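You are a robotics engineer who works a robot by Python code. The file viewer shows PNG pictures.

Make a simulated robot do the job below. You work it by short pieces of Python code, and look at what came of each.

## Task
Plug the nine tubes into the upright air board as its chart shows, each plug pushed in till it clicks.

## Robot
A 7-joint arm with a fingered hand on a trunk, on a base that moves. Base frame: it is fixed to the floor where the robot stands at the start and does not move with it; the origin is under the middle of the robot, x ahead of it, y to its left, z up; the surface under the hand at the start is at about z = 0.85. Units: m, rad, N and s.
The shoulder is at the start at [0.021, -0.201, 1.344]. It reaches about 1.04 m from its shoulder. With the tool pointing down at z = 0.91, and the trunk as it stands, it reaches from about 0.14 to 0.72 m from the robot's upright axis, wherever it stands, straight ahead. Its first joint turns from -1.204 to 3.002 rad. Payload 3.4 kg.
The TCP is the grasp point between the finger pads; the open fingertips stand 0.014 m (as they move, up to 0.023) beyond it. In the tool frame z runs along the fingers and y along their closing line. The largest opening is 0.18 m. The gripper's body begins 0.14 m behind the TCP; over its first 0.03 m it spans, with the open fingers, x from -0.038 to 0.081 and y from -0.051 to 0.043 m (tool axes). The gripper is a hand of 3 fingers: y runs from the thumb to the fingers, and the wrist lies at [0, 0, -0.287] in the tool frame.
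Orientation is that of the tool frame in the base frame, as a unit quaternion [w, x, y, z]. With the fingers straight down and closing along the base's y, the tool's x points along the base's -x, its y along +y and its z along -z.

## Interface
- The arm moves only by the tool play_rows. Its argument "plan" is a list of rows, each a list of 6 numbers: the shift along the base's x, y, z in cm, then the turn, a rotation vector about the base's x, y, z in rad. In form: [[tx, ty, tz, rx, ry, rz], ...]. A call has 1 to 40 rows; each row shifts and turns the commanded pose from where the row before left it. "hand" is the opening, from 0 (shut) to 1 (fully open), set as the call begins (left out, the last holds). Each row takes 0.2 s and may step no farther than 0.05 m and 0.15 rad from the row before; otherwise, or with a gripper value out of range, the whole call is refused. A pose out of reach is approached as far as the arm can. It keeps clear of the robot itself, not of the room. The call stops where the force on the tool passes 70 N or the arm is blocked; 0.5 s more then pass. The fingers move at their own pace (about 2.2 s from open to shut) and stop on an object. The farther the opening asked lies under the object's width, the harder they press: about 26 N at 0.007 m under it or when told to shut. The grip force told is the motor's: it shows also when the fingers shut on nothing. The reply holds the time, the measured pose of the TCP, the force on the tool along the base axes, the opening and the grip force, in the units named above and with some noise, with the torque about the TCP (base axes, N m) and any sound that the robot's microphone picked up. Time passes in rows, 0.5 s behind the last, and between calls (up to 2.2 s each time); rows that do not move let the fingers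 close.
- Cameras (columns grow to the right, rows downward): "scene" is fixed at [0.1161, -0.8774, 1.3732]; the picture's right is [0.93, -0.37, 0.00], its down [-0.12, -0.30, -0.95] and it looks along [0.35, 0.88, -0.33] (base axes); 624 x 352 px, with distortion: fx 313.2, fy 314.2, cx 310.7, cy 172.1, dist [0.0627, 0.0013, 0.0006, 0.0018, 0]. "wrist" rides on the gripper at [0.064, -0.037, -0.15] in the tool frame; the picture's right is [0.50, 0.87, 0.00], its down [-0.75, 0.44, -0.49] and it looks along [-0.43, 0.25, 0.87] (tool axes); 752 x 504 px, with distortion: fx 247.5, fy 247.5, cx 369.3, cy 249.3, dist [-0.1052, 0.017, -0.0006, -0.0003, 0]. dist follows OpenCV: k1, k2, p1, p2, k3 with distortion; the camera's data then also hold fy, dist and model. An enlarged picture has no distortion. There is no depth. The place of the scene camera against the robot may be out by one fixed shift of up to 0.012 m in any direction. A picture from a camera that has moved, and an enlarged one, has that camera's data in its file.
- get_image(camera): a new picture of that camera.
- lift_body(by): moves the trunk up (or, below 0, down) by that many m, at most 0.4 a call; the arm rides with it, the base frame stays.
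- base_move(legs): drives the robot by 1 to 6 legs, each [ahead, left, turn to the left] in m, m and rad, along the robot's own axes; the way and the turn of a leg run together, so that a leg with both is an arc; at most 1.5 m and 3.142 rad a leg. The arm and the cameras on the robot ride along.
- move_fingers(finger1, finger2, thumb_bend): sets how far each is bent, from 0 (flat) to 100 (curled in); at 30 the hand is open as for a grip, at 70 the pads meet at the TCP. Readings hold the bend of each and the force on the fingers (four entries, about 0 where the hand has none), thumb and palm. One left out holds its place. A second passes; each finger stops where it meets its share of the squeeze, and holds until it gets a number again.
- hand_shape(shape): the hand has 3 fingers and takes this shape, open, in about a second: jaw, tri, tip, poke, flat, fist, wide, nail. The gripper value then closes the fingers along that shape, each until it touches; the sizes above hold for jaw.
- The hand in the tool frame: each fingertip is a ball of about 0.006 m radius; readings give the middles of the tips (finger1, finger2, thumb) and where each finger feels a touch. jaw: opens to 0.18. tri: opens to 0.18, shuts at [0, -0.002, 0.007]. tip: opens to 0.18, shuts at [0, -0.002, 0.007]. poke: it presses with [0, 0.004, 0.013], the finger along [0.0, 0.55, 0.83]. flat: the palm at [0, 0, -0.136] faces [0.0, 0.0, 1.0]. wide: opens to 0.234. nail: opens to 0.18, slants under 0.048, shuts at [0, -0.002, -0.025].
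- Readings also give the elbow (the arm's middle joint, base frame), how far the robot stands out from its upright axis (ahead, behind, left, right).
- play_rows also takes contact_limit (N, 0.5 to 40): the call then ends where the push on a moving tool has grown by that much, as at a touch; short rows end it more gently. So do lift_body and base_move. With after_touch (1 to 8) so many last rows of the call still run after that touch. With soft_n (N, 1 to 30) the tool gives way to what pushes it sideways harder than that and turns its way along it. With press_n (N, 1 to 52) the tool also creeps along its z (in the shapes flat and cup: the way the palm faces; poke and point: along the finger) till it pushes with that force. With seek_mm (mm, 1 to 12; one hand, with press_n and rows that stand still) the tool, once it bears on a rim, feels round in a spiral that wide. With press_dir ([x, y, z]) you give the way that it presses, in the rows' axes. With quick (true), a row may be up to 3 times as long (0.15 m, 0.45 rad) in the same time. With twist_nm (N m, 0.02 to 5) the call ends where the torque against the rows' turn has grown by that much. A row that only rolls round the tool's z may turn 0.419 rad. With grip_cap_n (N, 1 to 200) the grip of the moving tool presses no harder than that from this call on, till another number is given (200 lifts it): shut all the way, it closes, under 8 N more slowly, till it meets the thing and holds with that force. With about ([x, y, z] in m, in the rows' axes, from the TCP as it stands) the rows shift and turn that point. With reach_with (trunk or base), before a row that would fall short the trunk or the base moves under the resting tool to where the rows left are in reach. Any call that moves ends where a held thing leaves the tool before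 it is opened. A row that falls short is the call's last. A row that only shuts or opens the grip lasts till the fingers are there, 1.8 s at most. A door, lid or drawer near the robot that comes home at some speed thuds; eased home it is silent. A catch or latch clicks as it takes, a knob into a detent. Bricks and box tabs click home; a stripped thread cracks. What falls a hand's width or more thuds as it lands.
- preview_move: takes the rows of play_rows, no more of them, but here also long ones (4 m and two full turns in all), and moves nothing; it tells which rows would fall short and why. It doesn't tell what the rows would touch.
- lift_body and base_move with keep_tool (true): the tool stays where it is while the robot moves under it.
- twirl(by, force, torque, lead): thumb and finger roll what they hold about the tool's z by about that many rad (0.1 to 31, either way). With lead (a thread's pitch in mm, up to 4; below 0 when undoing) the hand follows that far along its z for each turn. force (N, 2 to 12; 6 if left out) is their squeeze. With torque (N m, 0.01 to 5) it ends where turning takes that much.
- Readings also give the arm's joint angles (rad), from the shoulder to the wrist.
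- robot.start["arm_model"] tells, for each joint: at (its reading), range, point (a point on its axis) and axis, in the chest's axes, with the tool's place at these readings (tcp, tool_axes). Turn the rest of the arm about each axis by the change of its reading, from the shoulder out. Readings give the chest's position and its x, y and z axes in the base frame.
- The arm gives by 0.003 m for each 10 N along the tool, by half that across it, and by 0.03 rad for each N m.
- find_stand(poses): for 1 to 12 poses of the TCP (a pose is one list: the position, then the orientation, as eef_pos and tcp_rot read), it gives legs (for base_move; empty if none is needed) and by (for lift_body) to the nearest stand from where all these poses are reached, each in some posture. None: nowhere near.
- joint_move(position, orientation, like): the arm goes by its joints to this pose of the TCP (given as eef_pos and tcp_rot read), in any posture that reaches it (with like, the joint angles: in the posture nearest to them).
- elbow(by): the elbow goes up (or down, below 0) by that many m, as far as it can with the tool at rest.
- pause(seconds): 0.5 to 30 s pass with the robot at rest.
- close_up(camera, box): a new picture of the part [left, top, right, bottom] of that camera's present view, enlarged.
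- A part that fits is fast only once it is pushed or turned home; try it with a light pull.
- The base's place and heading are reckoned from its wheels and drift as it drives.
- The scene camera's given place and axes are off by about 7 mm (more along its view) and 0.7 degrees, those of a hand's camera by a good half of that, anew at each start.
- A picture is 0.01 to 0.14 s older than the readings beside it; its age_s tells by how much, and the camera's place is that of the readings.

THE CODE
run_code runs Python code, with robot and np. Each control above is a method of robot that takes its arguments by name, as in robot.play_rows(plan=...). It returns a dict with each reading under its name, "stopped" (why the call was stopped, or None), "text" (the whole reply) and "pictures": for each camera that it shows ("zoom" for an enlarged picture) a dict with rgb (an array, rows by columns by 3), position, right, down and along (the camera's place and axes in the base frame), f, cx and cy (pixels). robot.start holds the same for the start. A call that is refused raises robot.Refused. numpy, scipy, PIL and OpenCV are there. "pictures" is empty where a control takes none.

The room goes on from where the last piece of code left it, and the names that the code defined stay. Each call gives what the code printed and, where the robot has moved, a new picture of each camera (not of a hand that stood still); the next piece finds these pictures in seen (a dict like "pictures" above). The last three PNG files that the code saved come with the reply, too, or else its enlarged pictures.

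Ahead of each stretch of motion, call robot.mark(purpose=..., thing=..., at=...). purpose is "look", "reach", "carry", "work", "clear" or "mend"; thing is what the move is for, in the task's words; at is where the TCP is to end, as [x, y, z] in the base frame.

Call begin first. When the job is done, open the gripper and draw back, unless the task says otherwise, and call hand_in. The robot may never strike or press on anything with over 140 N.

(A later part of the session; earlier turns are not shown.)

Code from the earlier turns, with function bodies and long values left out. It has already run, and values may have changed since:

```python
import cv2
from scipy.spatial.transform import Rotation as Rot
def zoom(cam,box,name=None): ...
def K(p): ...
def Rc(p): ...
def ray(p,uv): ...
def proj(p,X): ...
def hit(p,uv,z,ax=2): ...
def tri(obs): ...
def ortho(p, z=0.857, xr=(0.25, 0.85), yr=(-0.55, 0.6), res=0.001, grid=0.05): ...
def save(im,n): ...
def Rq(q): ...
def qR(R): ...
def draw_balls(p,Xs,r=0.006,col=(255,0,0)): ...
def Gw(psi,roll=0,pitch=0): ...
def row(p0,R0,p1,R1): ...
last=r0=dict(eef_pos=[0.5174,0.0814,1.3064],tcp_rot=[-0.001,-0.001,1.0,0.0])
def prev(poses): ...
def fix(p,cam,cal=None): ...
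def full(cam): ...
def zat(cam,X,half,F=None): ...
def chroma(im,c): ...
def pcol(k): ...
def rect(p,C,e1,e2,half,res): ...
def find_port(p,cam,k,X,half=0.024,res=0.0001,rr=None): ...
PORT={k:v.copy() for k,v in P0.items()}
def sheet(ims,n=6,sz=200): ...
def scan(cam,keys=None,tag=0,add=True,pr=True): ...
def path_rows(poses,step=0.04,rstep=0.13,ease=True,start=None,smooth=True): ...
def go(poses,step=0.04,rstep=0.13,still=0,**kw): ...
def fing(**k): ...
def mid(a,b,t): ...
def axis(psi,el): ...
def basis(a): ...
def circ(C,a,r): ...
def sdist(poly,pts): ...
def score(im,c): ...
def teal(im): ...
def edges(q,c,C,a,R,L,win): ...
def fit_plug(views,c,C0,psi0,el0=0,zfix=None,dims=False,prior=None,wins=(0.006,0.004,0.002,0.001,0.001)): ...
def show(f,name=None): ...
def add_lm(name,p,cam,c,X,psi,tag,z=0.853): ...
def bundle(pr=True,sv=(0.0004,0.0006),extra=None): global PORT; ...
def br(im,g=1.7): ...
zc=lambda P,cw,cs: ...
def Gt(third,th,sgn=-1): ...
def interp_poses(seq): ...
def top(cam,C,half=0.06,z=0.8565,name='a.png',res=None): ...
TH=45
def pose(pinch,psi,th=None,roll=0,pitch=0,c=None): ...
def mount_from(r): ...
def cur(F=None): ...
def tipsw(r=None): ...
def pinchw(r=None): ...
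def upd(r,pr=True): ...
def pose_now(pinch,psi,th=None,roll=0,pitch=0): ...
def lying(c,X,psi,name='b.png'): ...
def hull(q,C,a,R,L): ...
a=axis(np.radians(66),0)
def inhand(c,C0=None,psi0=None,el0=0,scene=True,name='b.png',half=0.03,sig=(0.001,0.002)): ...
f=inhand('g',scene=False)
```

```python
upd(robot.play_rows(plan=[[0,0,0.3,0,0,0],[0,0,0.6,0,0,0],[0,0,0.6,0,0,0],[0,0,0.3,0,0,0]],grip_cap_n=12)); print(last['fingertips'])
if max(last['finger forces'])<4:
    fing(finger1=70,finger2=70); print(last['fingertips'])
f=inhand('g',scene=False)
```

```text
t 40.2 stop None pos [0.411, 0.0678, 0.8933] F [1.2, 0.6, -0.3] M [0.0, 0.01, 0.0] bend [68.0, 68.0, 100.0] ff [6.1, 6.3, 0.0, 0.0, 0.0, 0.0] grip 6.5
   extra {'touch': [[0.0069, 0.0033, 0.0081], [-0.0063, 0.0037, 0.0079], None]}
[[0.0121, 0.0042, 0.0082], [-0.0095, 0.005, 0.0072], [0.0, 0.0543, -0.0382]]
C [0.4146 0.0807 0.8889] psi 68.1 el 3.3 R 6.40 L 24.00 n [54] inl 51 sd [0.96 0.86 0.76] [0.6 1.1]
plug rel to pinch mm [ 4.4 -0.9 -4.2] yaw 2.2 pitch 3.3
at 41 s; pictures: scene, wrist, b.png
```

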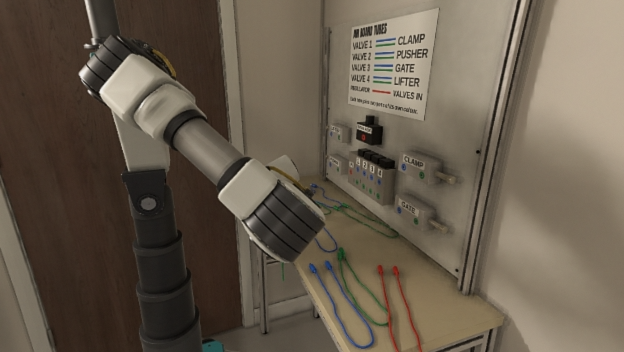

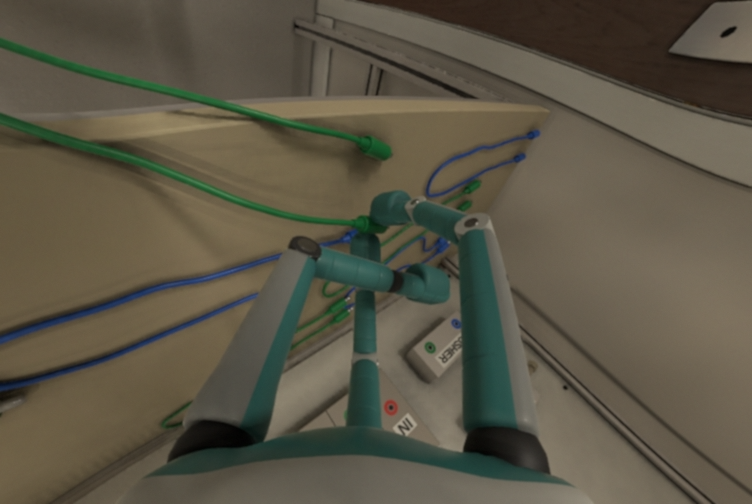

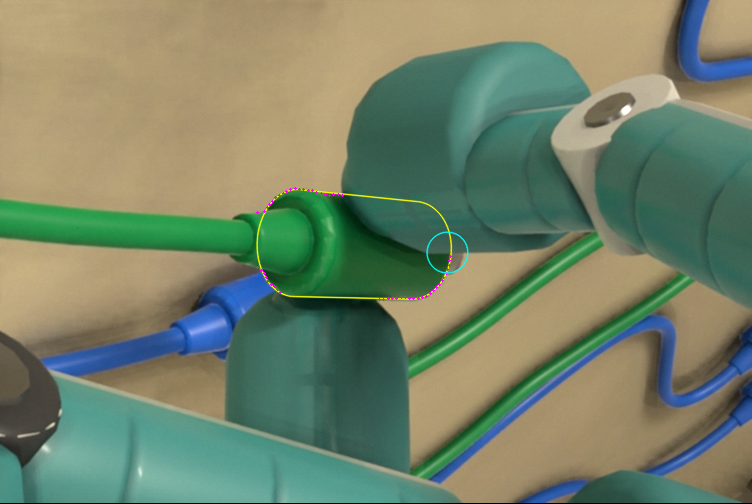

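```python
def held(f):
    p,R=cur(); return dict(tip=R.T@(f['tip']-p),a=R.T@f['a'],C=R.T@(f['C']-p))
def align(H,tip,roll=0,ad=np.array([1.,0,0]),maxcorr=15):
    R=Gw(0,roll)@Gt('th',TH).T; a=R@H['a']; v=np.cross(a,ad); ang=np.arcsin(np.linalg.norm(v)); ang2=min(ang,np.radians(maxcorr))
    if ang>1e-6: R=Rot.from_rotvec(v/np.linalg.norm(v)*ang2).as_matrix()@R
    return np.array(tip)-R@H['tip'],R
H=held(f); k='3g'
st=align(H,PORT[k]-[0.012,0,0]); pre=align(H,PORT[k]-[0.05,0,0])
m=mid(cur(),pre,0.35); m=(m[0]+[0,0,0.035],m[1])
go([m,pre,st],step=0.035,still=1); print(last['fingertips'],last['elbow'])
o,im=scan('wrist',tag=5); save(im,'c.png')
f=inhand('g',scene=False)
p=fix(zat('scene',PORT[k]-[0.02,0,0],0.05),'scene'); p['rgb']=br(p['rgb']); save(draw_balls(p,tipsw()),'a.png')
```

```text
t 43.4 stop None pos [0.6016, -0.0456, 0.9804] F [-0.6, 0.5, -0.1] M [-0.01, 0.01, 0.0] bend [68.0, 68.0, 100.0] ff [6.0, 6.2, 0.1, 0.0, 0.0, 0.0] grip 6.1
   extra {'touch': [[0.0066, 0.0032, 0.0085], [-0.0063, 0.0051, 0.0073], None]}
   err mm [-1.3  2.1  0.7] deg [ 0.    0.09 -0.19] q [0.848, 0.527, -1.34, 2.087, 0.222, -1.625, 1.401]
[[0.0121, 0.0042, 0.0082], [-0.0095, 0.005, 0.0072], [0.0, 0.0543, -0.0382]] [0.2869, -0.3659, 1.1188]
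REG [ 0.   0.2 -0.7] 9.3 1.0
IN [ 0.  -0.6  0.2] 9.26 1.0
1b [ 0. -0.  0.] 9.26 1.0
1g [ 0.  -0.1  0.5] 9.23 1.0
2g [0.  0.4 0.6] 9.23 1.0
Gb [0.  2.5 0.8] 9.17 1.0
Gg [0.  3.1 0.7] 9.09 1.0
C [ 0.615  -0.0438  0.9732] psi 1.9 el 2.7 R 6.40 L 24.00 n [52] inl 45 sd [1.17 0.61 0.87] [0.7 1.3]
plug rel to pinch mm [ 5.9 -0.2 -4.2] yaw 4.3 pitch 6.0
at 44 s; pictures: scene, wrist, c.png, b.png, a.png
```

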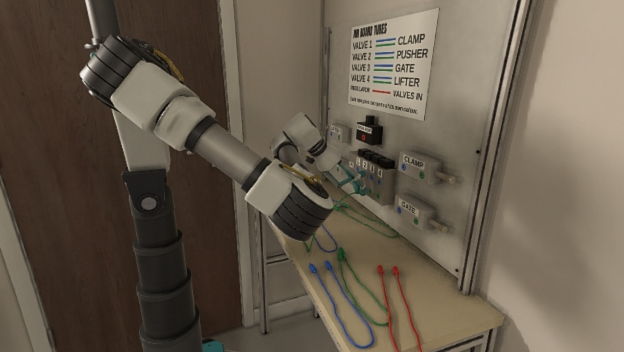

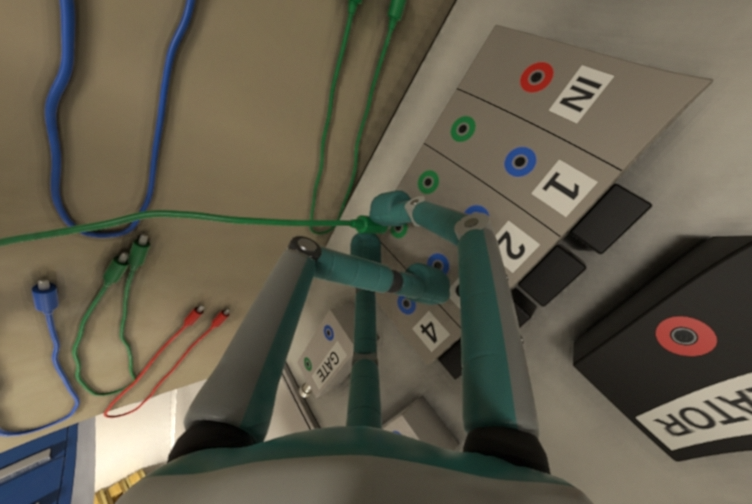

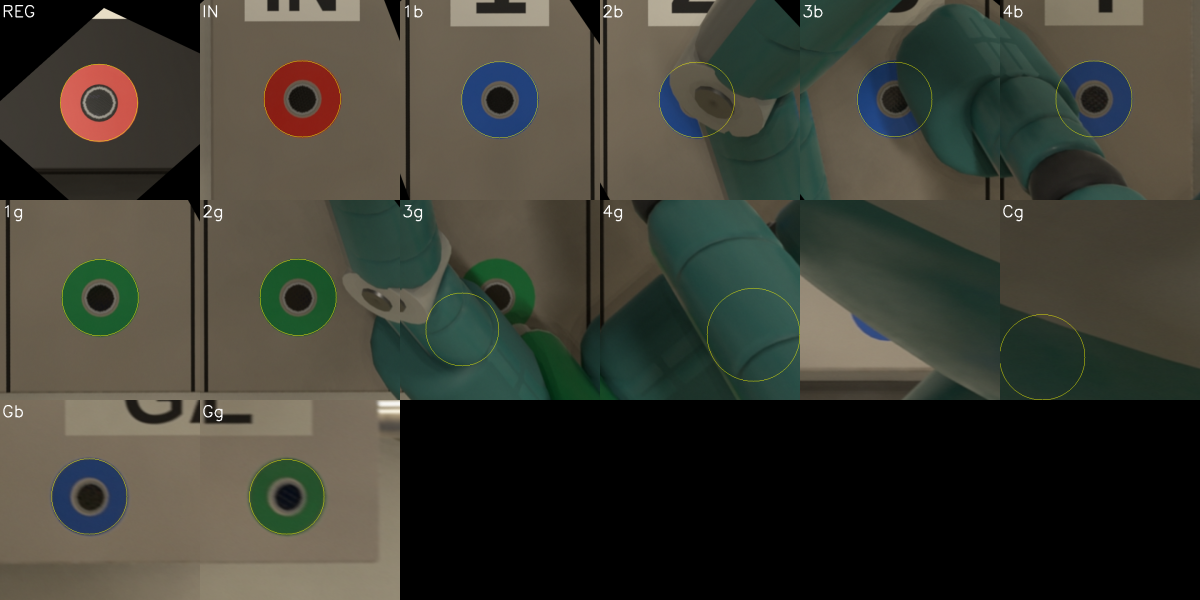

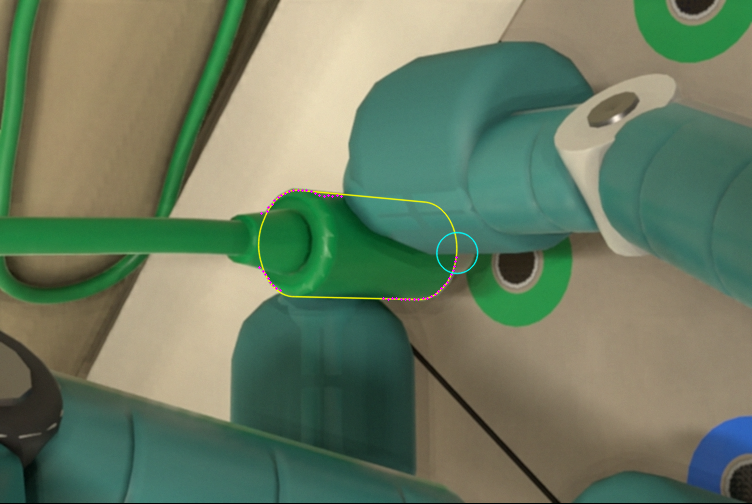

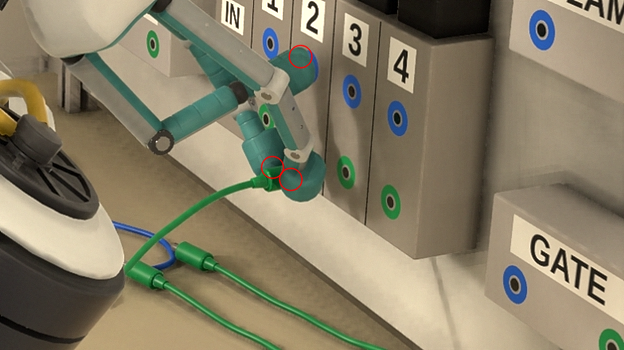

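```python
bundle(extra=zc,pr=False); print(PORT['3g'],PORT['Gg'])
f=inhand('g',C0=f['C'],psi0=f['psi'],el0=f['el'],scene=True,sig=(0.003,0.005),half=0.025)
print('tip - port mm',((f['tip']-PORT['3g'])*1000).round(1))
im=f['ims'][1]; h_,w_=im.shape[:2]; save(cv2.resize(im[h_//2-90:h_//2+90,w_//2-150:w_//2+150],None,fx=3,fy=3,interpolation=cv2.INTER_CUBIC),'a.png'); save(f['ims'][0],'c.png')
```

```text
rms 0.199892186400877 max 0.8867567365653677
wrist [ 0.0781 -0.0532 -0.1036] [ 3.0221  4.3783 -4.9559] sd [0.0554 0.0459 0.072 ] [0.4401 0.5108 0.5004]
scene [-0.2182  0.0894  0.3912] [-4.2835  4.5531  3.0536] plug z 0.8565122185158472
[ 0.6504 -0.0461  0.9738] [ 0.6511 -0.2718  0.9739]
C [ 0.6118 -0.0436  0.9757] psi 0.9 el 0.5 R 6.40 L 24.00 n [51, 24] inl 58 sd [0.1  0.06 0.06] [0.4 0.3]
plug rel to pinch mm [ 2.5 -0.1 -2. ] yaw 3.2 pitch 3.7
tip - port mm [-16.6   2.8   2. ]
at 44 s; pictures: b.png, a.png, c.png
```

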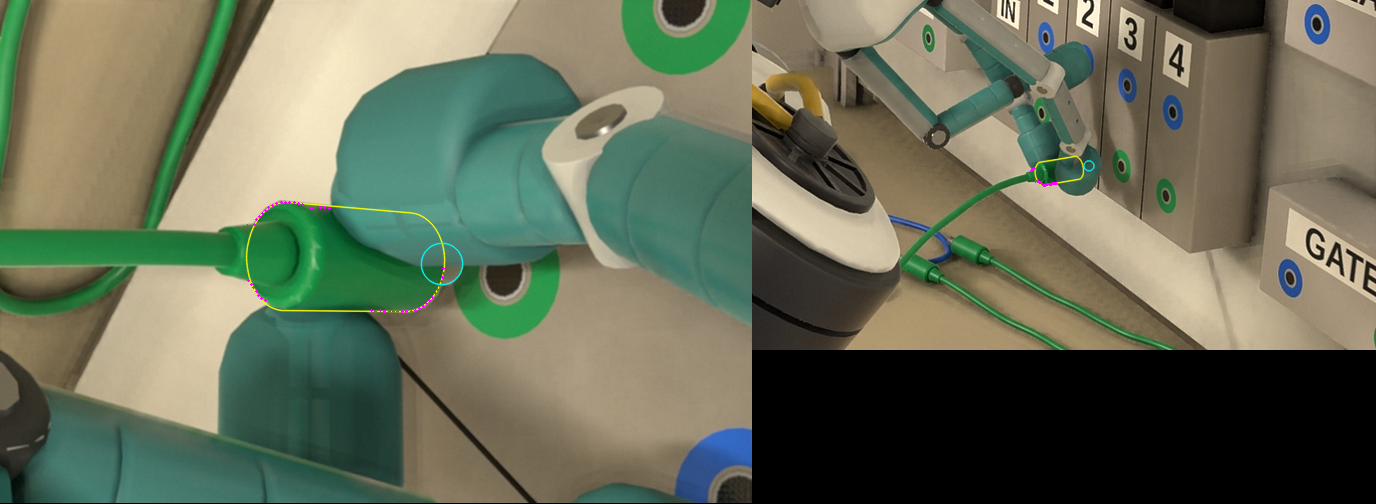

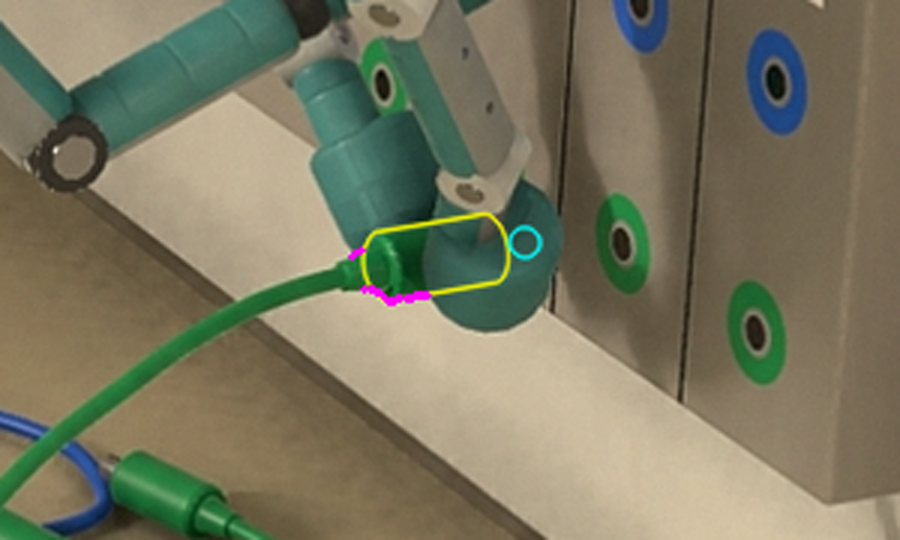

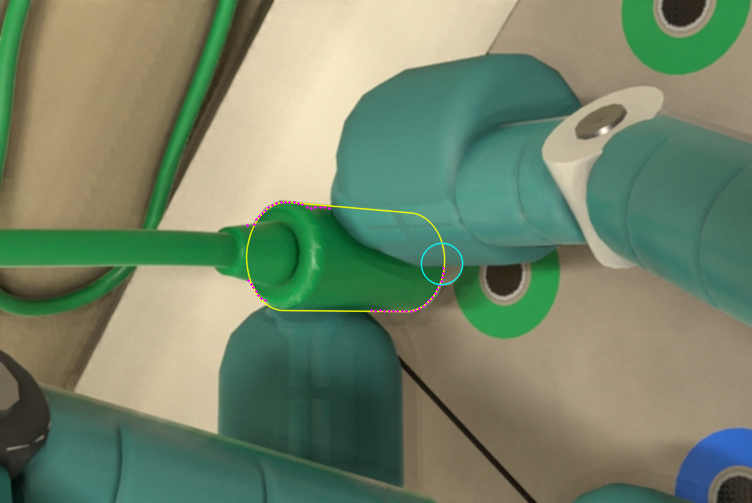

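```python
robot.mark(purpose='work',thing='plug of a green tube, into the green port of valve 3',at=[0.63,-0.048,0.978])
H=held(f); k='3g'
go([align(H,PORT[k]-[0.005,0,0])],step=0.006,still=1)
def tipnow(H): p,R=cur(); return p+R@H['tip']
print('tip-port',((tipnow(H)-PORT[k])*1000).round(1))
e=(PORT[k]-tipnow(H))*100
r=upd(robot.play_rows(plan=[[0.2,e[1],e[2],0,0,0]]+[[0.15,0,0,0,0,0]]*7,contact_limit=3)); print(last['fingertips'])
print('tip-port',((tipnow(H)-PORT[k])*1000).round(1))
p,R=cur(); f=inhand('g',C0=p+R@H['C'],psi0=0,el0=0,scene=True,sig=(0.003,0.005),half=0.025)
print('tip - port mm',((f['tip']-PORT['3g'])*1000).round(1))
```

```text
t 45.0 stop None pos [0.615, -0.0478, 0.9773] F [0.8, -0.6, 0.4] M [0.0, -0.02, -0.01] bend [68.0, 68.0, 100.0] ff [6.0, 6.2, 0.1, 0.0, 0.0, 0.0] grip 6.8
   extra {'touch': [[0.0069, 0.0033, 0.0089], [-0.0062, 0.0052, 0.0092], None]}
   err mm [ 1.7 -0.3  0.5] deg [ 0.31 -0.05  0.28] q [0.857, 0.52, -1.325, 2.053, 0.241, -1.606, 1.389]
tip-port [-3.3 -0.1  0.5]
t 47.1 stop stopped in row 8: the force on the tool changed by as much as was asked; the commanded pose now lies on the row's line, as far along as the tool got pos [0.623, -0.0466, 0.9775] F [-0.8, 0.5, 0.3] M [-0.03, 0.01, 0.01] bend [68.0, 68.0, 100.0] ff [6.4, 6.5, 0.0, 0.0, 0.0, 0.0] grip 6.4
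   extra {'touch': [[0.0056, 0.0027, 0.0071], [-0.0058, 0.0043, 0.0076], None], 'stopped in row 8': "the force on the tool changed by as much as was asked; the commanded pose now lies on the row's line, as far along as the tool got"}
[[0.01, 0.0028, 0.0066], [-0.0105, 0.0038, 0.0073], [0.0, 0.0543, -0.0382]]
tip-port [ 5.8  0.7 -1.9]
C [ 0.6329 -0.0455  0.9718] psi 1.0 el 4.6 R 6.40 L 24.00 n [42, 21] inl 42 sd [0.11 0.07 0.08] [0.5 0.5]
plug rel to pinch mm [ 2.7  1.5 -1.8] yaw 3.8 pitch 8.2
tip - port mm [ 4.5  1.  -0.3]
at 47 s; pictures: scene, wrist, b.png
```

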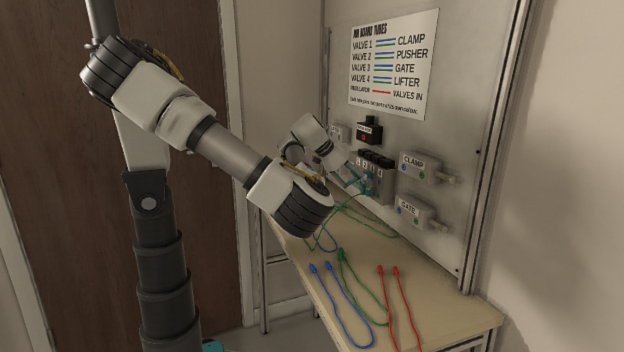

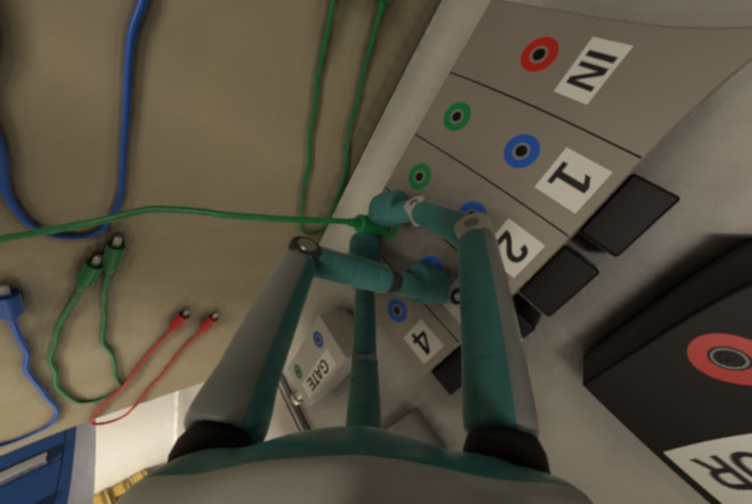

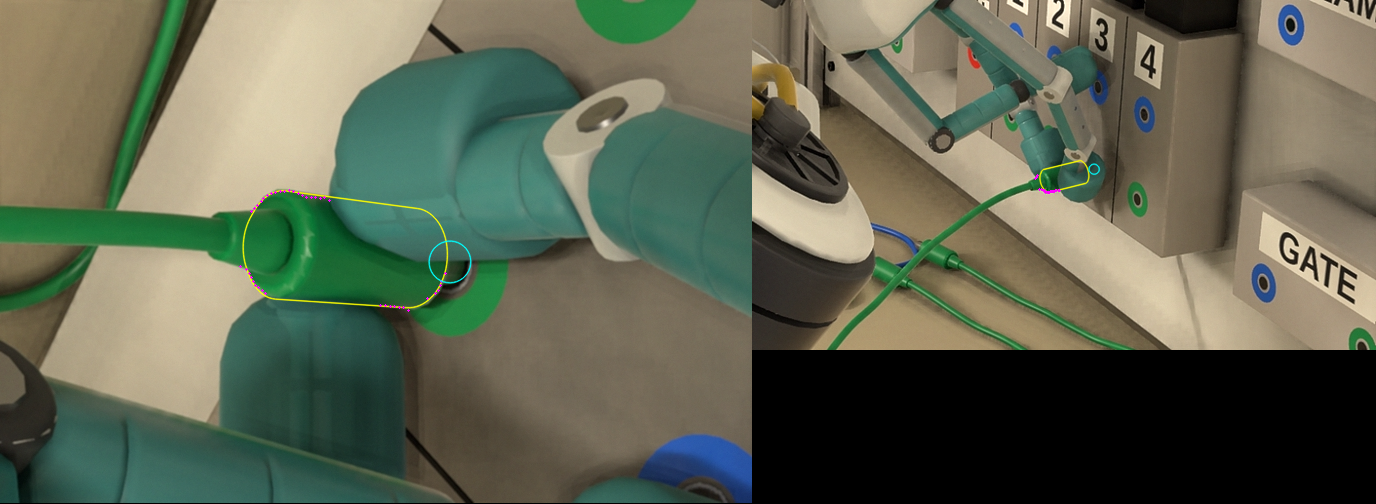

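```python
r=upd(robot.play_rows(plan=[[0.1,-0.05,0.15,0,0,0]]+[[0.1,0,0,0,0,0]]*11,contact_limit=10)); print(r['text'])
print('tip-port',((tipnow(H)-PORT[k])*1000).round(1))
p,R=cur(); f=inhand('g',C0=PORT[k]-[0.014,0,0],psi0=0,el0=0,scene=True,sig=(0.003,0.005),half=0.025)
print('tip - port mm',((f['tip']-PORT['3g'])*1000).round(1))
```

```text
t 50.2 stop stopped in row 12: the force on the tool changed by as much as was asked; the commanded pose now lies on the row's line, as far along as the tool got pos [0.628, -0.0467, 0.9784] F [-4.6, -0.3, 0.7] M [-0.01, 0.02, 0.03] bend [69.0, 69.0, 100.0] ff [6.1, 6.0, 0.1, 0.1, 0.0, 0.0] grip 5.9
   extra {'touch': [[0.0062, 0.0003, 0.0066], [-0.0061, 0.002, 0.0062], None], 'stopped in row 12': "the force on the tool changed by as much as was asked; the commanded pose now lies on the row's line, as far along as the tool got"}
t: 50.2
eef_pos: [0.628, -0.0467, 0.9784]
tcp_rot: [0.255, 0.679, 0.644, 0.244]
ft_force: [-4.6, -0.3, 0.7]
moment: [-0.01, 0.02, 0.03]
finger_gap: 0.0555
grip_force: 5.9
shape: fingers
bend: [69.0, 69.0, 100.0]
finger forces: [6.1, 6.0, 0.1, 0.1, 0.0, 0.0]
fingertips: [[0.011, -0.0001, 0.007], [-0.01, 0.003, 0.0074], [0.0, 0.0543, -0.0382]]
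touch: [[0.0062, 0.0003, 0.0066], [-0.0061, 0.002, 0.0062], -]
joint angles: [0.864, 0.508, -1.309, 2.009, 0.253, -1.581, 1.367]
elbow: [0.2933, -0.3595, 1.1209]
joints allow a turn about the tool's z of: [2.793, -5.236]
trunk travel left (down, up): [-0.45, 0.093]
robot x, y, heading: [-0.0009, -0.0026, 0.002]
stands out: [0.651, 0.256, 0.239, 0.437]
chest position: [0.0046, -0.0038, 1.3442]
chest axes: [[1.0, 0.0001, -0.0065], [0.0, 1.0, 0.0032], [0.0065, -0.0032, 1.0]]
stopped in row 12: the force on the tool changed by as much as was asked; the commanded pose now lies on the row's line, as far along as the tool got
tip-port [ 9.  -0.1  0.1]
C [ 0.6328 -0.0467  0.9722] psi 2.6 el 4.4 R 6.40 L 24.00 n [40, 29] inl 53 sd [0.08 0.07 0.06] [0.6 0.5]
plug rel to pinch mm [ 0.7  0.1 -2.1] yaw 5.6 pitch 8.0
tip - port mm [4.4 0.4 0. ]
at 50 s; pictures: scene, wrist, b.png
```

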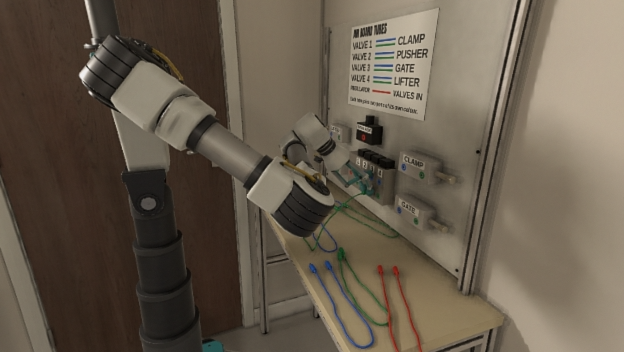

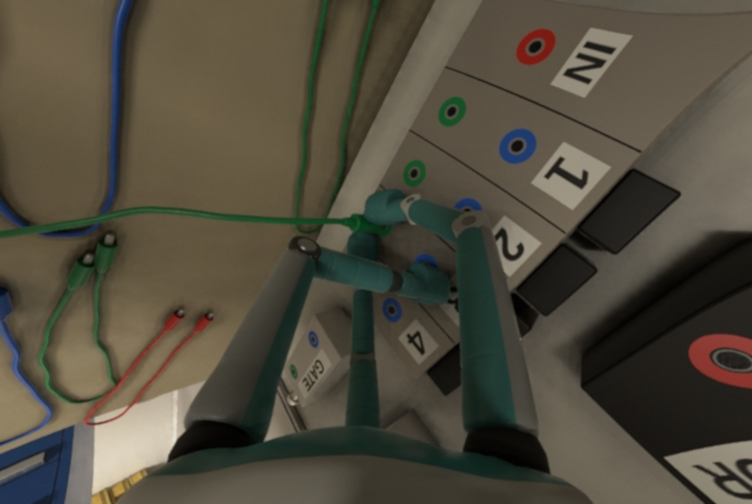

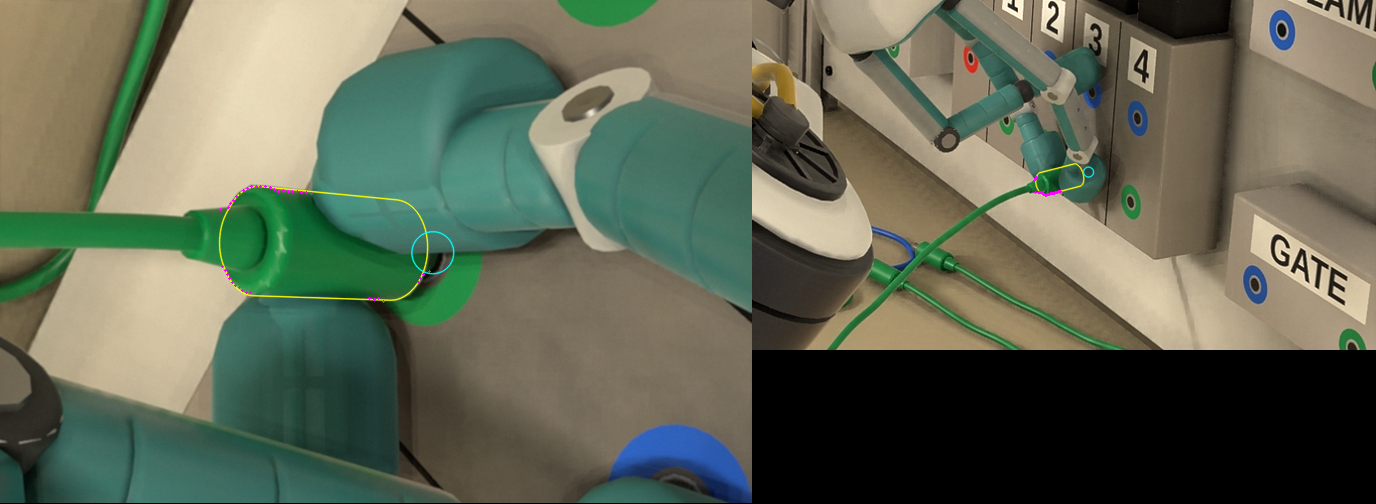

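```python
r=upd(robot.play_rows(plan=[[0.0,0,0.05,0,0,0]]*2+[[0.12,0,0,0,0,0]]*11,contact_limit=14,grip_cap_n=22)); print(r['text'])
print('tip-port',((tipnow(H)-PORT[k])*1000).round(1))
p,R=cur(); f=inhand('g',C0=PORT[k]-[0.014,0,0],psi0=0,el0=0,scene=True,sig=(0.003,0.005),half=0.025)
print('tip - port mm',((f['tip']-PORT['3g'])*1000).round(1))
```

```text
t 52.9 stop stopped in row 11: the force on the tool changed by as much as was asked; the commanded pose now lies on the row's line, as far along as the tool got pos [0.628, -0.0466, 0.9786] F [-10.8, -1.4, -1.7] M [0.05, -0.49, 0.04] bend [69.0, 68.0, 98.0] ff [5.9, 5.6, 0.1, 0.0, 8.4, 0.0] grip 9.9
   extra {'touch': [[0.0057, 0.0003, 0.0078], [-0.0055, 0.0031, 0.0083], [0.0038, 0.0579, -0.0307]], 'stopped in row 11': "the force on the tool changed by as much as was asked; the commanded pose now lies on the row's line, as far along as the tool got"}
t: 52.9
eef_pos: [0.628, -0.0466, 0.9786]
tcp_rot: [0.258, 0.677, 0.643, 0.247]
ft_force: [-10.8, -1.4, -1.7]
moment: [0.05, -0.49, 0.04]
finger_gap: 0.0555
grip_force: 9.9
shape: fingers
bend: [69.0, 68.0, 98.0]
finger forces: [5.9, 5.6, 0.1, 0.0, 8.4, 0.0]
fingertips: [[0.0105, 0.0007, 0.0065], [-0.0102, 0.0033, 0.0074], [-0.0001, 0.0547, -0.0366]]
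touch: [[0.0057, 0.0003, 0.0078], [-0.0055, 0.0031, 0.0083], [0.0038, 0.0579, -0.0307]]
joint angles: [0.859, 0.506, -1.311, 2.007, 0.236, -1.58, 1.367]
elbow: [0.2943, -0.3606, 1.1195]
joints allow a turn about the tool's z of: [2.793, -5.236]
trunk travel left (down, up): [-0.45, 0.093]
robot x, y, heading: [-0.0009, -0.0026, 0.002]
stands out: [0.652, 0.256, 0.239, 0.437]
chest position: [0.003, -0.0043, 1.3451]
chest axes: [[1.0, 0.0001, -0.0057], [-0.0001, 1.0, 0.0034], [0.0057, -0.0034, 1.0]]
stopped in row 11: the force on the tool changed by as much as was asked; the commanded pose now lies on the row's line, as far along as the tool got
tip-port [10.5  0.4 -0.4]
C [ 0.6337 -0.0459  0.9717] psi 1.8 el 3.6 R 6.40 L 24.00 n [43, 31] inl 53 sd [0.07 0.07 0.06] [0.6 0.5]
plug rel to pinch mm [-0.2  0.6 -2.4] yaw 4.8 pitch 6.8
tip - port mm [ 5.3  0.8 -0.7]
at 53 s; pictures: scene, wrist, b.png
```

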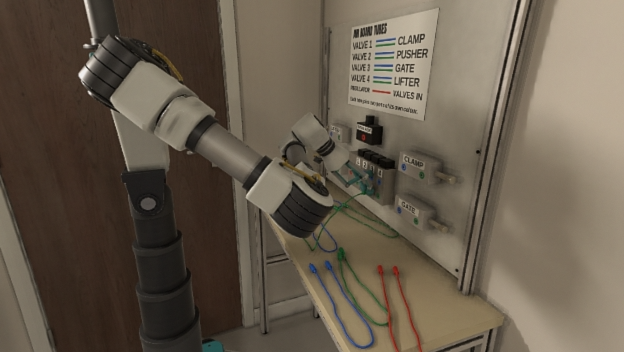

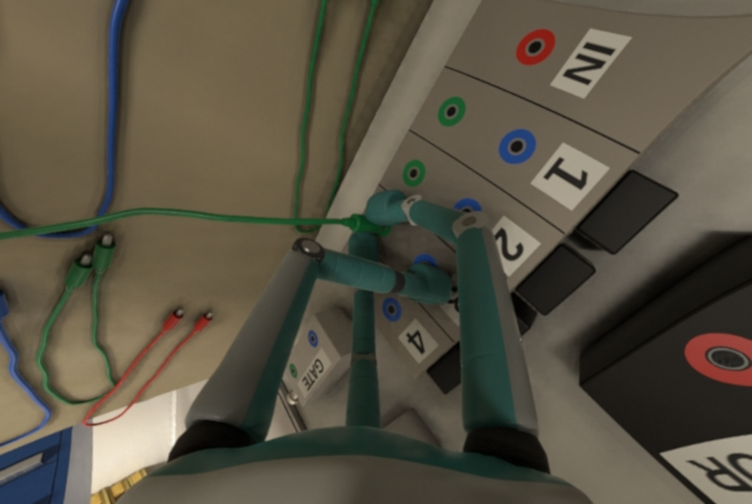

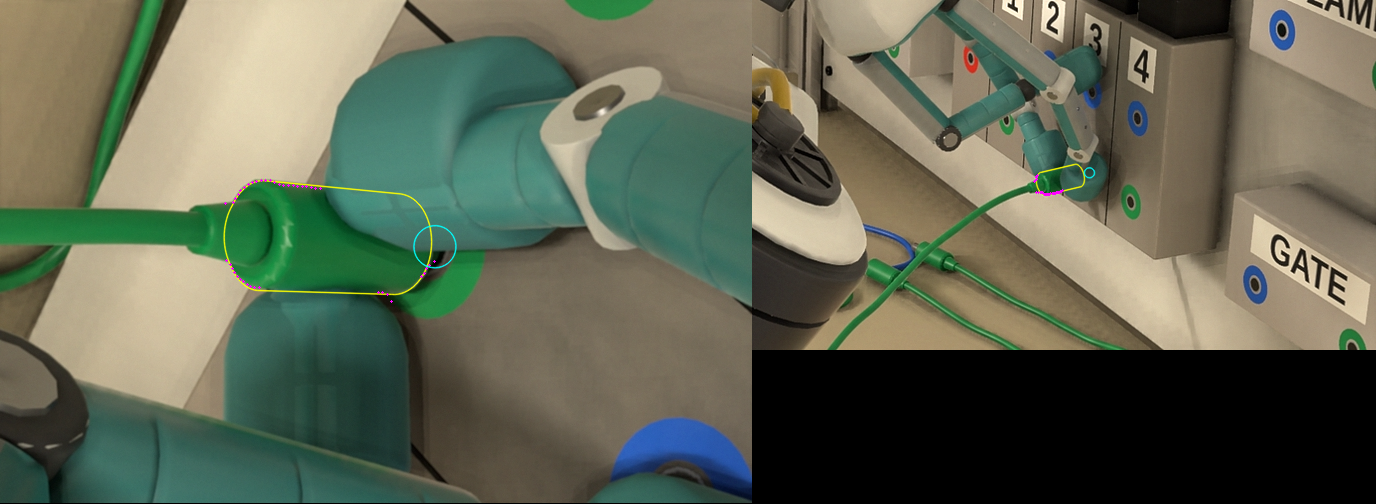

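```python
p,R=cur(); ab=pinchw()-p
rows=[[-0.15,0,0,0,-0.03,0],[-0.15,0,0.05,0,-0.05,0],[-0.1,0,0.05,0,-0.06,0],[0,0,0.05,0,-0.055,0],[0,0,0,0,-0.032,0],[0]*6]
r=upd(robot.play_rows(plan=rows,about=[float(x) for x in ab])); print(last['fingertips'])
TH=54
p,R=cur(); print('theta',np.degrees(np.arctan2(R[0,2],-R[2,2])),'pinch-port',((pinchw()-PORT[k])*1000).round(1))
f=inhand('g',C0=PORT[k]-[0.017,0,0.001],psi0=0,el0=0,scene=True,sig=(0.003,0.005),half=0.025)
print('tip - port mm',((f['tip']-PORT['3g'])*1000).round(1))
```

```text
t 54.4 stop None pos [0.627, -0.0471, 0.9805] F [0.7, 0.3, -0.4] M [0.04, 0.03, -0.02] bend [69.0, 68.0, 100.0] ff [5.1, 4.7, 0.0, 0.1, 0.0, 0.0] grip 4.5
   extra {'touch': [[0.0046, 0.0011, 0.0081], [-0.0069, 0.0033, 0.0082], None]}
[[0.0092, 0.0011, 0.0072], [-0.0096, 0.0047, 0.0073], [0.0002, 0.054, -0.0384]]
theta 54.302097108588406 pinch-port [-16.6  -2.3   4. ]
C [ 0.633  -0.0482  0.974 ] psi 0.9 el -0.3 R 6.40 L 24.00 n [44, 35] inl 55 sd [0.08 0.08 0.07] [0.8 0.7]
plug rel to pinch mm [-0.8  0.  -3.8] yaw 4.0 pitch -0.7
tip - port mm [ 4.7 -1.8  0.1]
at 54 s; pictures: scene, wrist, b.png
```

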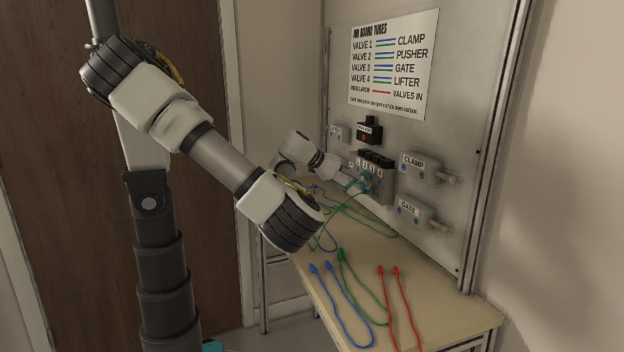

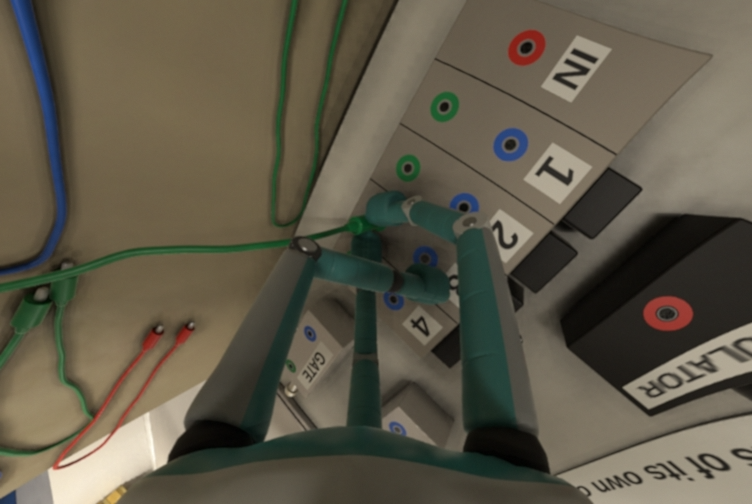

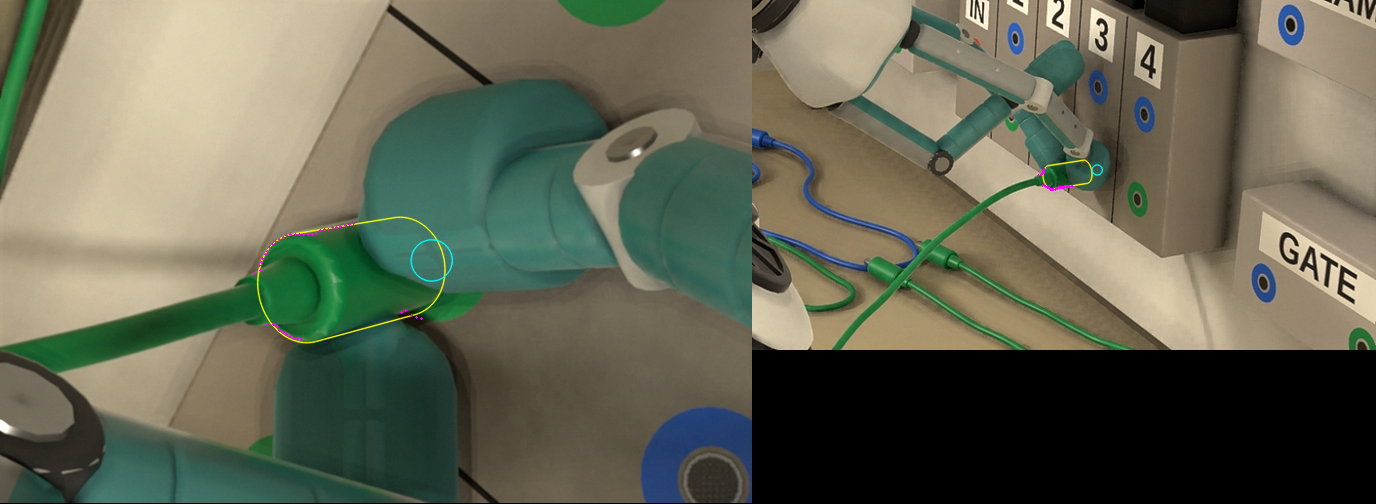

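```python
fing(finger1=72,finger2=72); print(last['fingertips'])
r=upd(robot.play_rows(plan=[[0.15,0.03,0,0,0,0]]*2+[[0.15,0,0,0,0,0]]*10,contact_limit=16)); print(r['text'])
print('pinch-port',((pinchw()-PORT[k])*1000).round(1))
f=inhand('g',C0=PORT[k]-[0.014,0,0.0],psi0=0,el0=0,scene=True,sig=(0.003,0.005),half=0.025)
print('tip - port mm',((f['tip']-PORT['3g'])*1000).round(1))
```

```text
t 55.7 stop None pos [0.6274, -0.048, 0.9833] F [0.7, -1.45, 2.43] M [-0.01, 0.02, -0.02] bend [71.0, 71.0, 100.0] ff [0.0, 0.0, 0.0, 0.0, 0.0, 0.1] grip 0.1
[[0.0022, 0.0071, 0.0047], [-0.0038, -0.0007, 0.0053], [0.0002, 0.054, -0.0384]]
t 58.7 stop None pos [0.6413, -0.0451, 0.9842] F [-8.4, 1.9, 5.4] M [0.06, 0.0, 0.01] bend [72.0, 73.0, 100.0] ff [9.1, 10.0, 0.0, 0.1, 0.0, 0.0] grip 9.6
   extra {'touch': [[0.0042, -0.0058, 0.0032], [0.0057, 0.001, 0.0061], None]}
t: 58.7
eef_pos: [0.6413, -0.0451, 0.9842]
tcp_rot: [0.326, 0.647, 0.611, 0.319]
ft_force: [-8.4, 1.9, 5.4]
moment: [0.06, 0.0, 0.01]
finger_gap: 0.0584
grip_force: 9.6
shape: fingers
bend: [72.0, 73.0, 100.0]
finger forces: [9.1, 10.0, 0.0, 0.1, 0.0, 0.0]
fingertips: [[0.0061, -0.0073, 0.0021], [0.003, 0.0013, 0.0018], [0.0002, 0.054, -0.0384]]
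touch: [[0.0042, -0.0058, 0.0032], [0.0057, 0.001, 0.0061], -]
joint angles: [0.808, 0.529, -1.391, 1.979, -0.059, -1.468, 1.461]
elbow: [0.2794, -0.3662, 1.1041]
joints allow a turn about the tool's z of: [2.618, -5.411]
trunk travel left (down, up): [-0.45, 0.093]
robot x, y, heading: [-0.001, -0.0026, 0.002]
stands out: [0.654, 0.256, 0.239, 0.441]
chest position: [0.0013, -0.0039, 1.3418]
chest axes: [[1.0, 0.0001, -0.0053], [0.0, 1.0, 0.0026], [0.0053, -0.0026, 1.0]]
pinch-port [-9.7  5.7  6.2]
C [ 0.641  -0.0464  0.9709] psi 2.4 el 13.5 R 6.39 L 24.00 n [44, 55] inl 55 sd [0.09 0.07 0.05] [0.6 0.5]
plug rel to pinch mm [ 0.6 -6.2 -9. ] yaw 5.4 pitch 13.1
tip - port mm [12.   0.5  2.2]
at 59 s; pictures: scene, wrist, b.png
```

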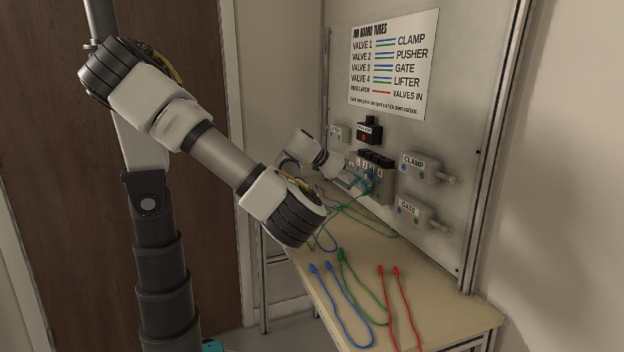

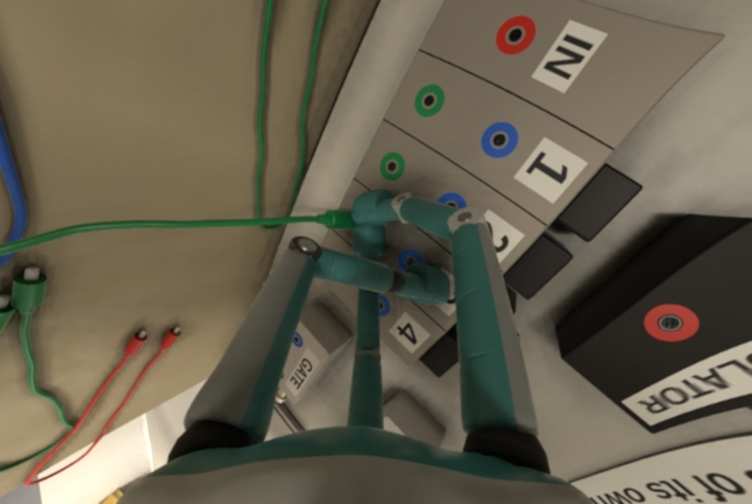

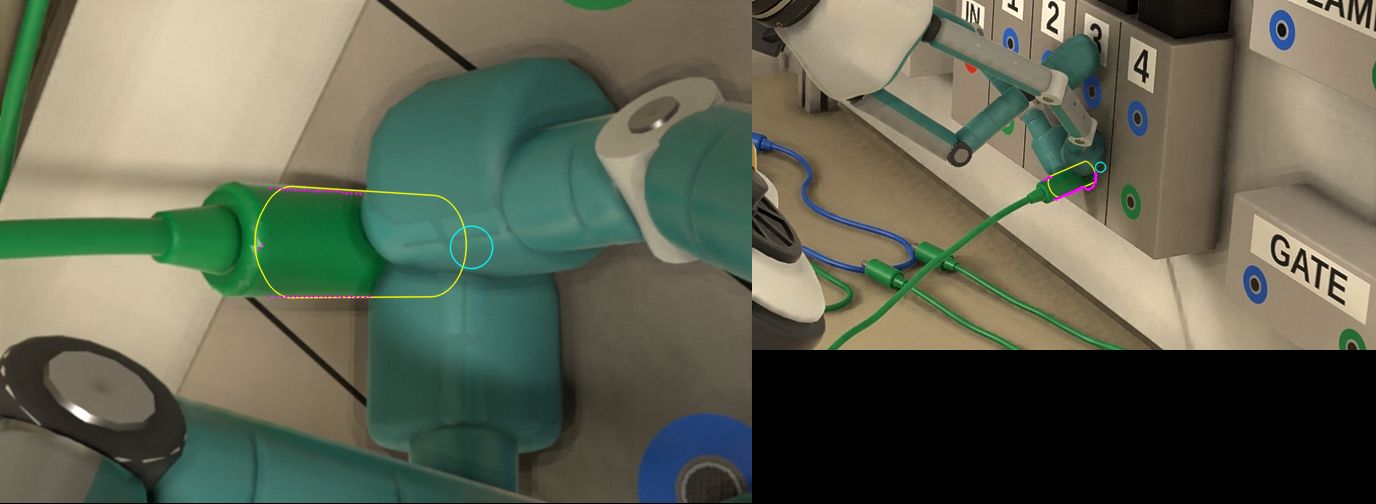

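```python
def big(cam,X,half_px=(150,90),k=3,g=1.8,name='a.png',draw=None):
    p=fix(zat(cam,X,0.02),cam); p['rgb']=br(p['rgb'],g)
    if draw is not None: p['rgb']=draw_balls(p,draw,0.001)
    u,v=proj(p,X)[0].astype(int); im=p['rgb'][max(0,v-half_px[1]):v+half_px[1],max(0,u-half_px[0]):u+half_px[0]]
    im=cv2.resize(im,None,fx=k,fy=k,interpolation=cv2.INTER_CUBIC)
    if name: save(im,name)
    return im
big('scene',PORT[k]-[0.012,0,0],(90,60),5,draw=[PORT[k],PORT[k]-[0.024,0,0]])
f=inhand('g',C0=PORT[k]-[0.016,0,0.004],psi0=0,el0=15,scene=True,sig=(0.03,0.05),half=0.025)
print('tip - port mm',((f['tip']-PORT['3g'])*1000).round(1))
```

```text
C [ 0.6329 -0.0469  0.9689] psi 3.1 el 15.1 R 6.38 L 24.00 n [75, 73] inl 99 sd [0.06 0.03 0.03] [0.3 0.3]
plug rel to pinch mm [ -7.4  -7.1 -11. ] yaw 6.1 pitch 14.8
tip - port mm [3.8 0.4 0.8]
at 59 s; pictures: a.png, b.png
```

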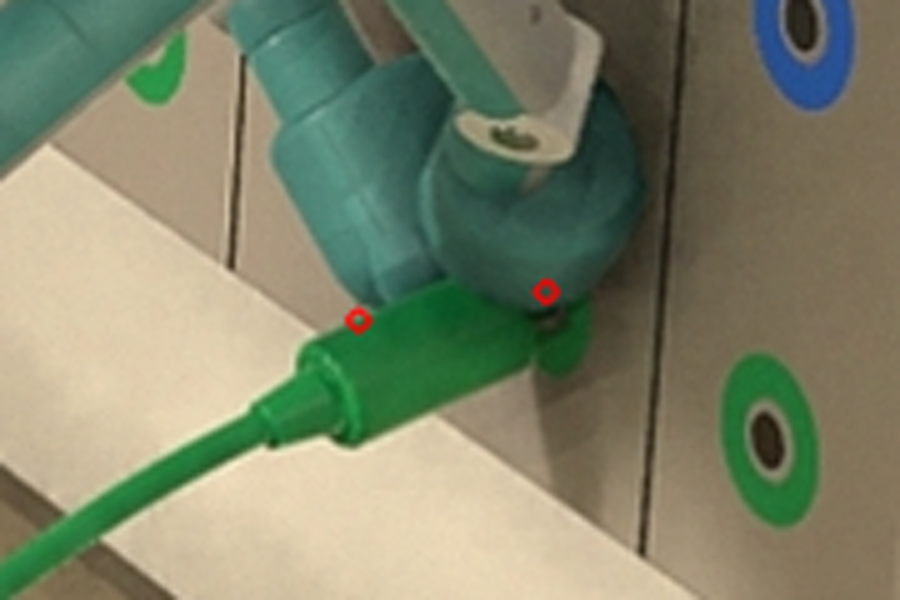

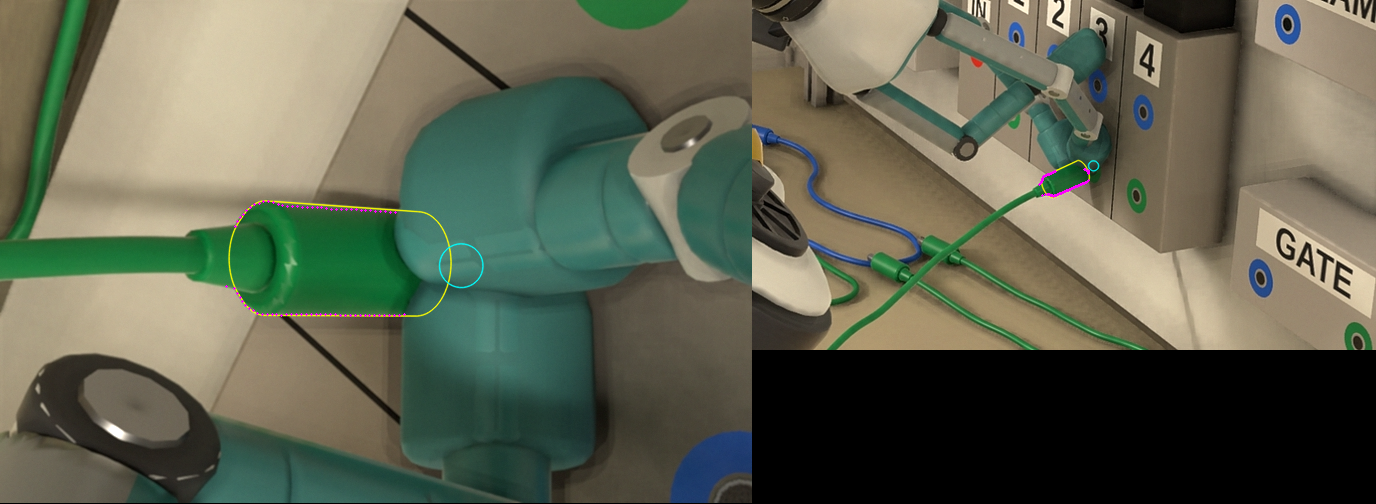

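```python
robot.mark(purpose='mend',thing='plug of a green tube in the green port of valve 3',at=[0.618,-0.047,0.975])
upd(robot.play_rows(plan=[[-0.3,0,0.2,0,0,0],[-0.4,0,0.4,0,0,0],[-0.6,0,0.2,0,0,0],[-0.6,0,0,0,0,0]],grip_cap_n=12))
fing(finger1=64,finger2=64); print(last['fingertips'])
f=inhand('g',C0=f['C'],psi0=3,el0=15,scene=True,sig=(0.03,0.05),half=0.025)
print('tip - port mm',((f['tip']-PORT['3g'])*1000).round(1))
big('scene',PORT[k]-[0.012,0,0],(90,60),5,draw=[PORT[k],PORT[k]-[0.024,0,0]]);
```

```text
t 60.3 stop None pos [0.6258, -0.0476, 0.9873] F [0.0, 0.1, 0.3] M [-0.01, 0.03, -0.02] bend [73.0, 71.0, 100.0] ff [0.0, 0.0, 0.0, 0.1, 0.0, 0.0] grip 0.2
t 61.3 stop None pos [0.6257, -0.0473, 0.9872] F [0.2, 0.34, -0.02] M [-0.01, 0.02, 0.0] bend [64.0, 64.0, 100.0] ff [0.1, 0.0, 0.0, 0.0, 0.0, 0.1] grip 0.1
[[0.0169, 0.01, 0.0071], [-0.0172, 0.0101, 0.0079], [0.0002, 0.054, -0.0384]]
C [ 0.6326 -0.0468  0.9705] psi 2.2 el 9.4 R 6.37 L 24.00 n [86, 95] inl 137 sd [0.06 0.03 0.03] [0.3 0.2]
plug rel to pinch mm [ -4.3  -0.1 -20.8] yaw 5.2 pitch 9.2
tip - port mm [3.9 0.1 0.2]
at 61 s; pictures: scene, wrist, b.png, a.png
```

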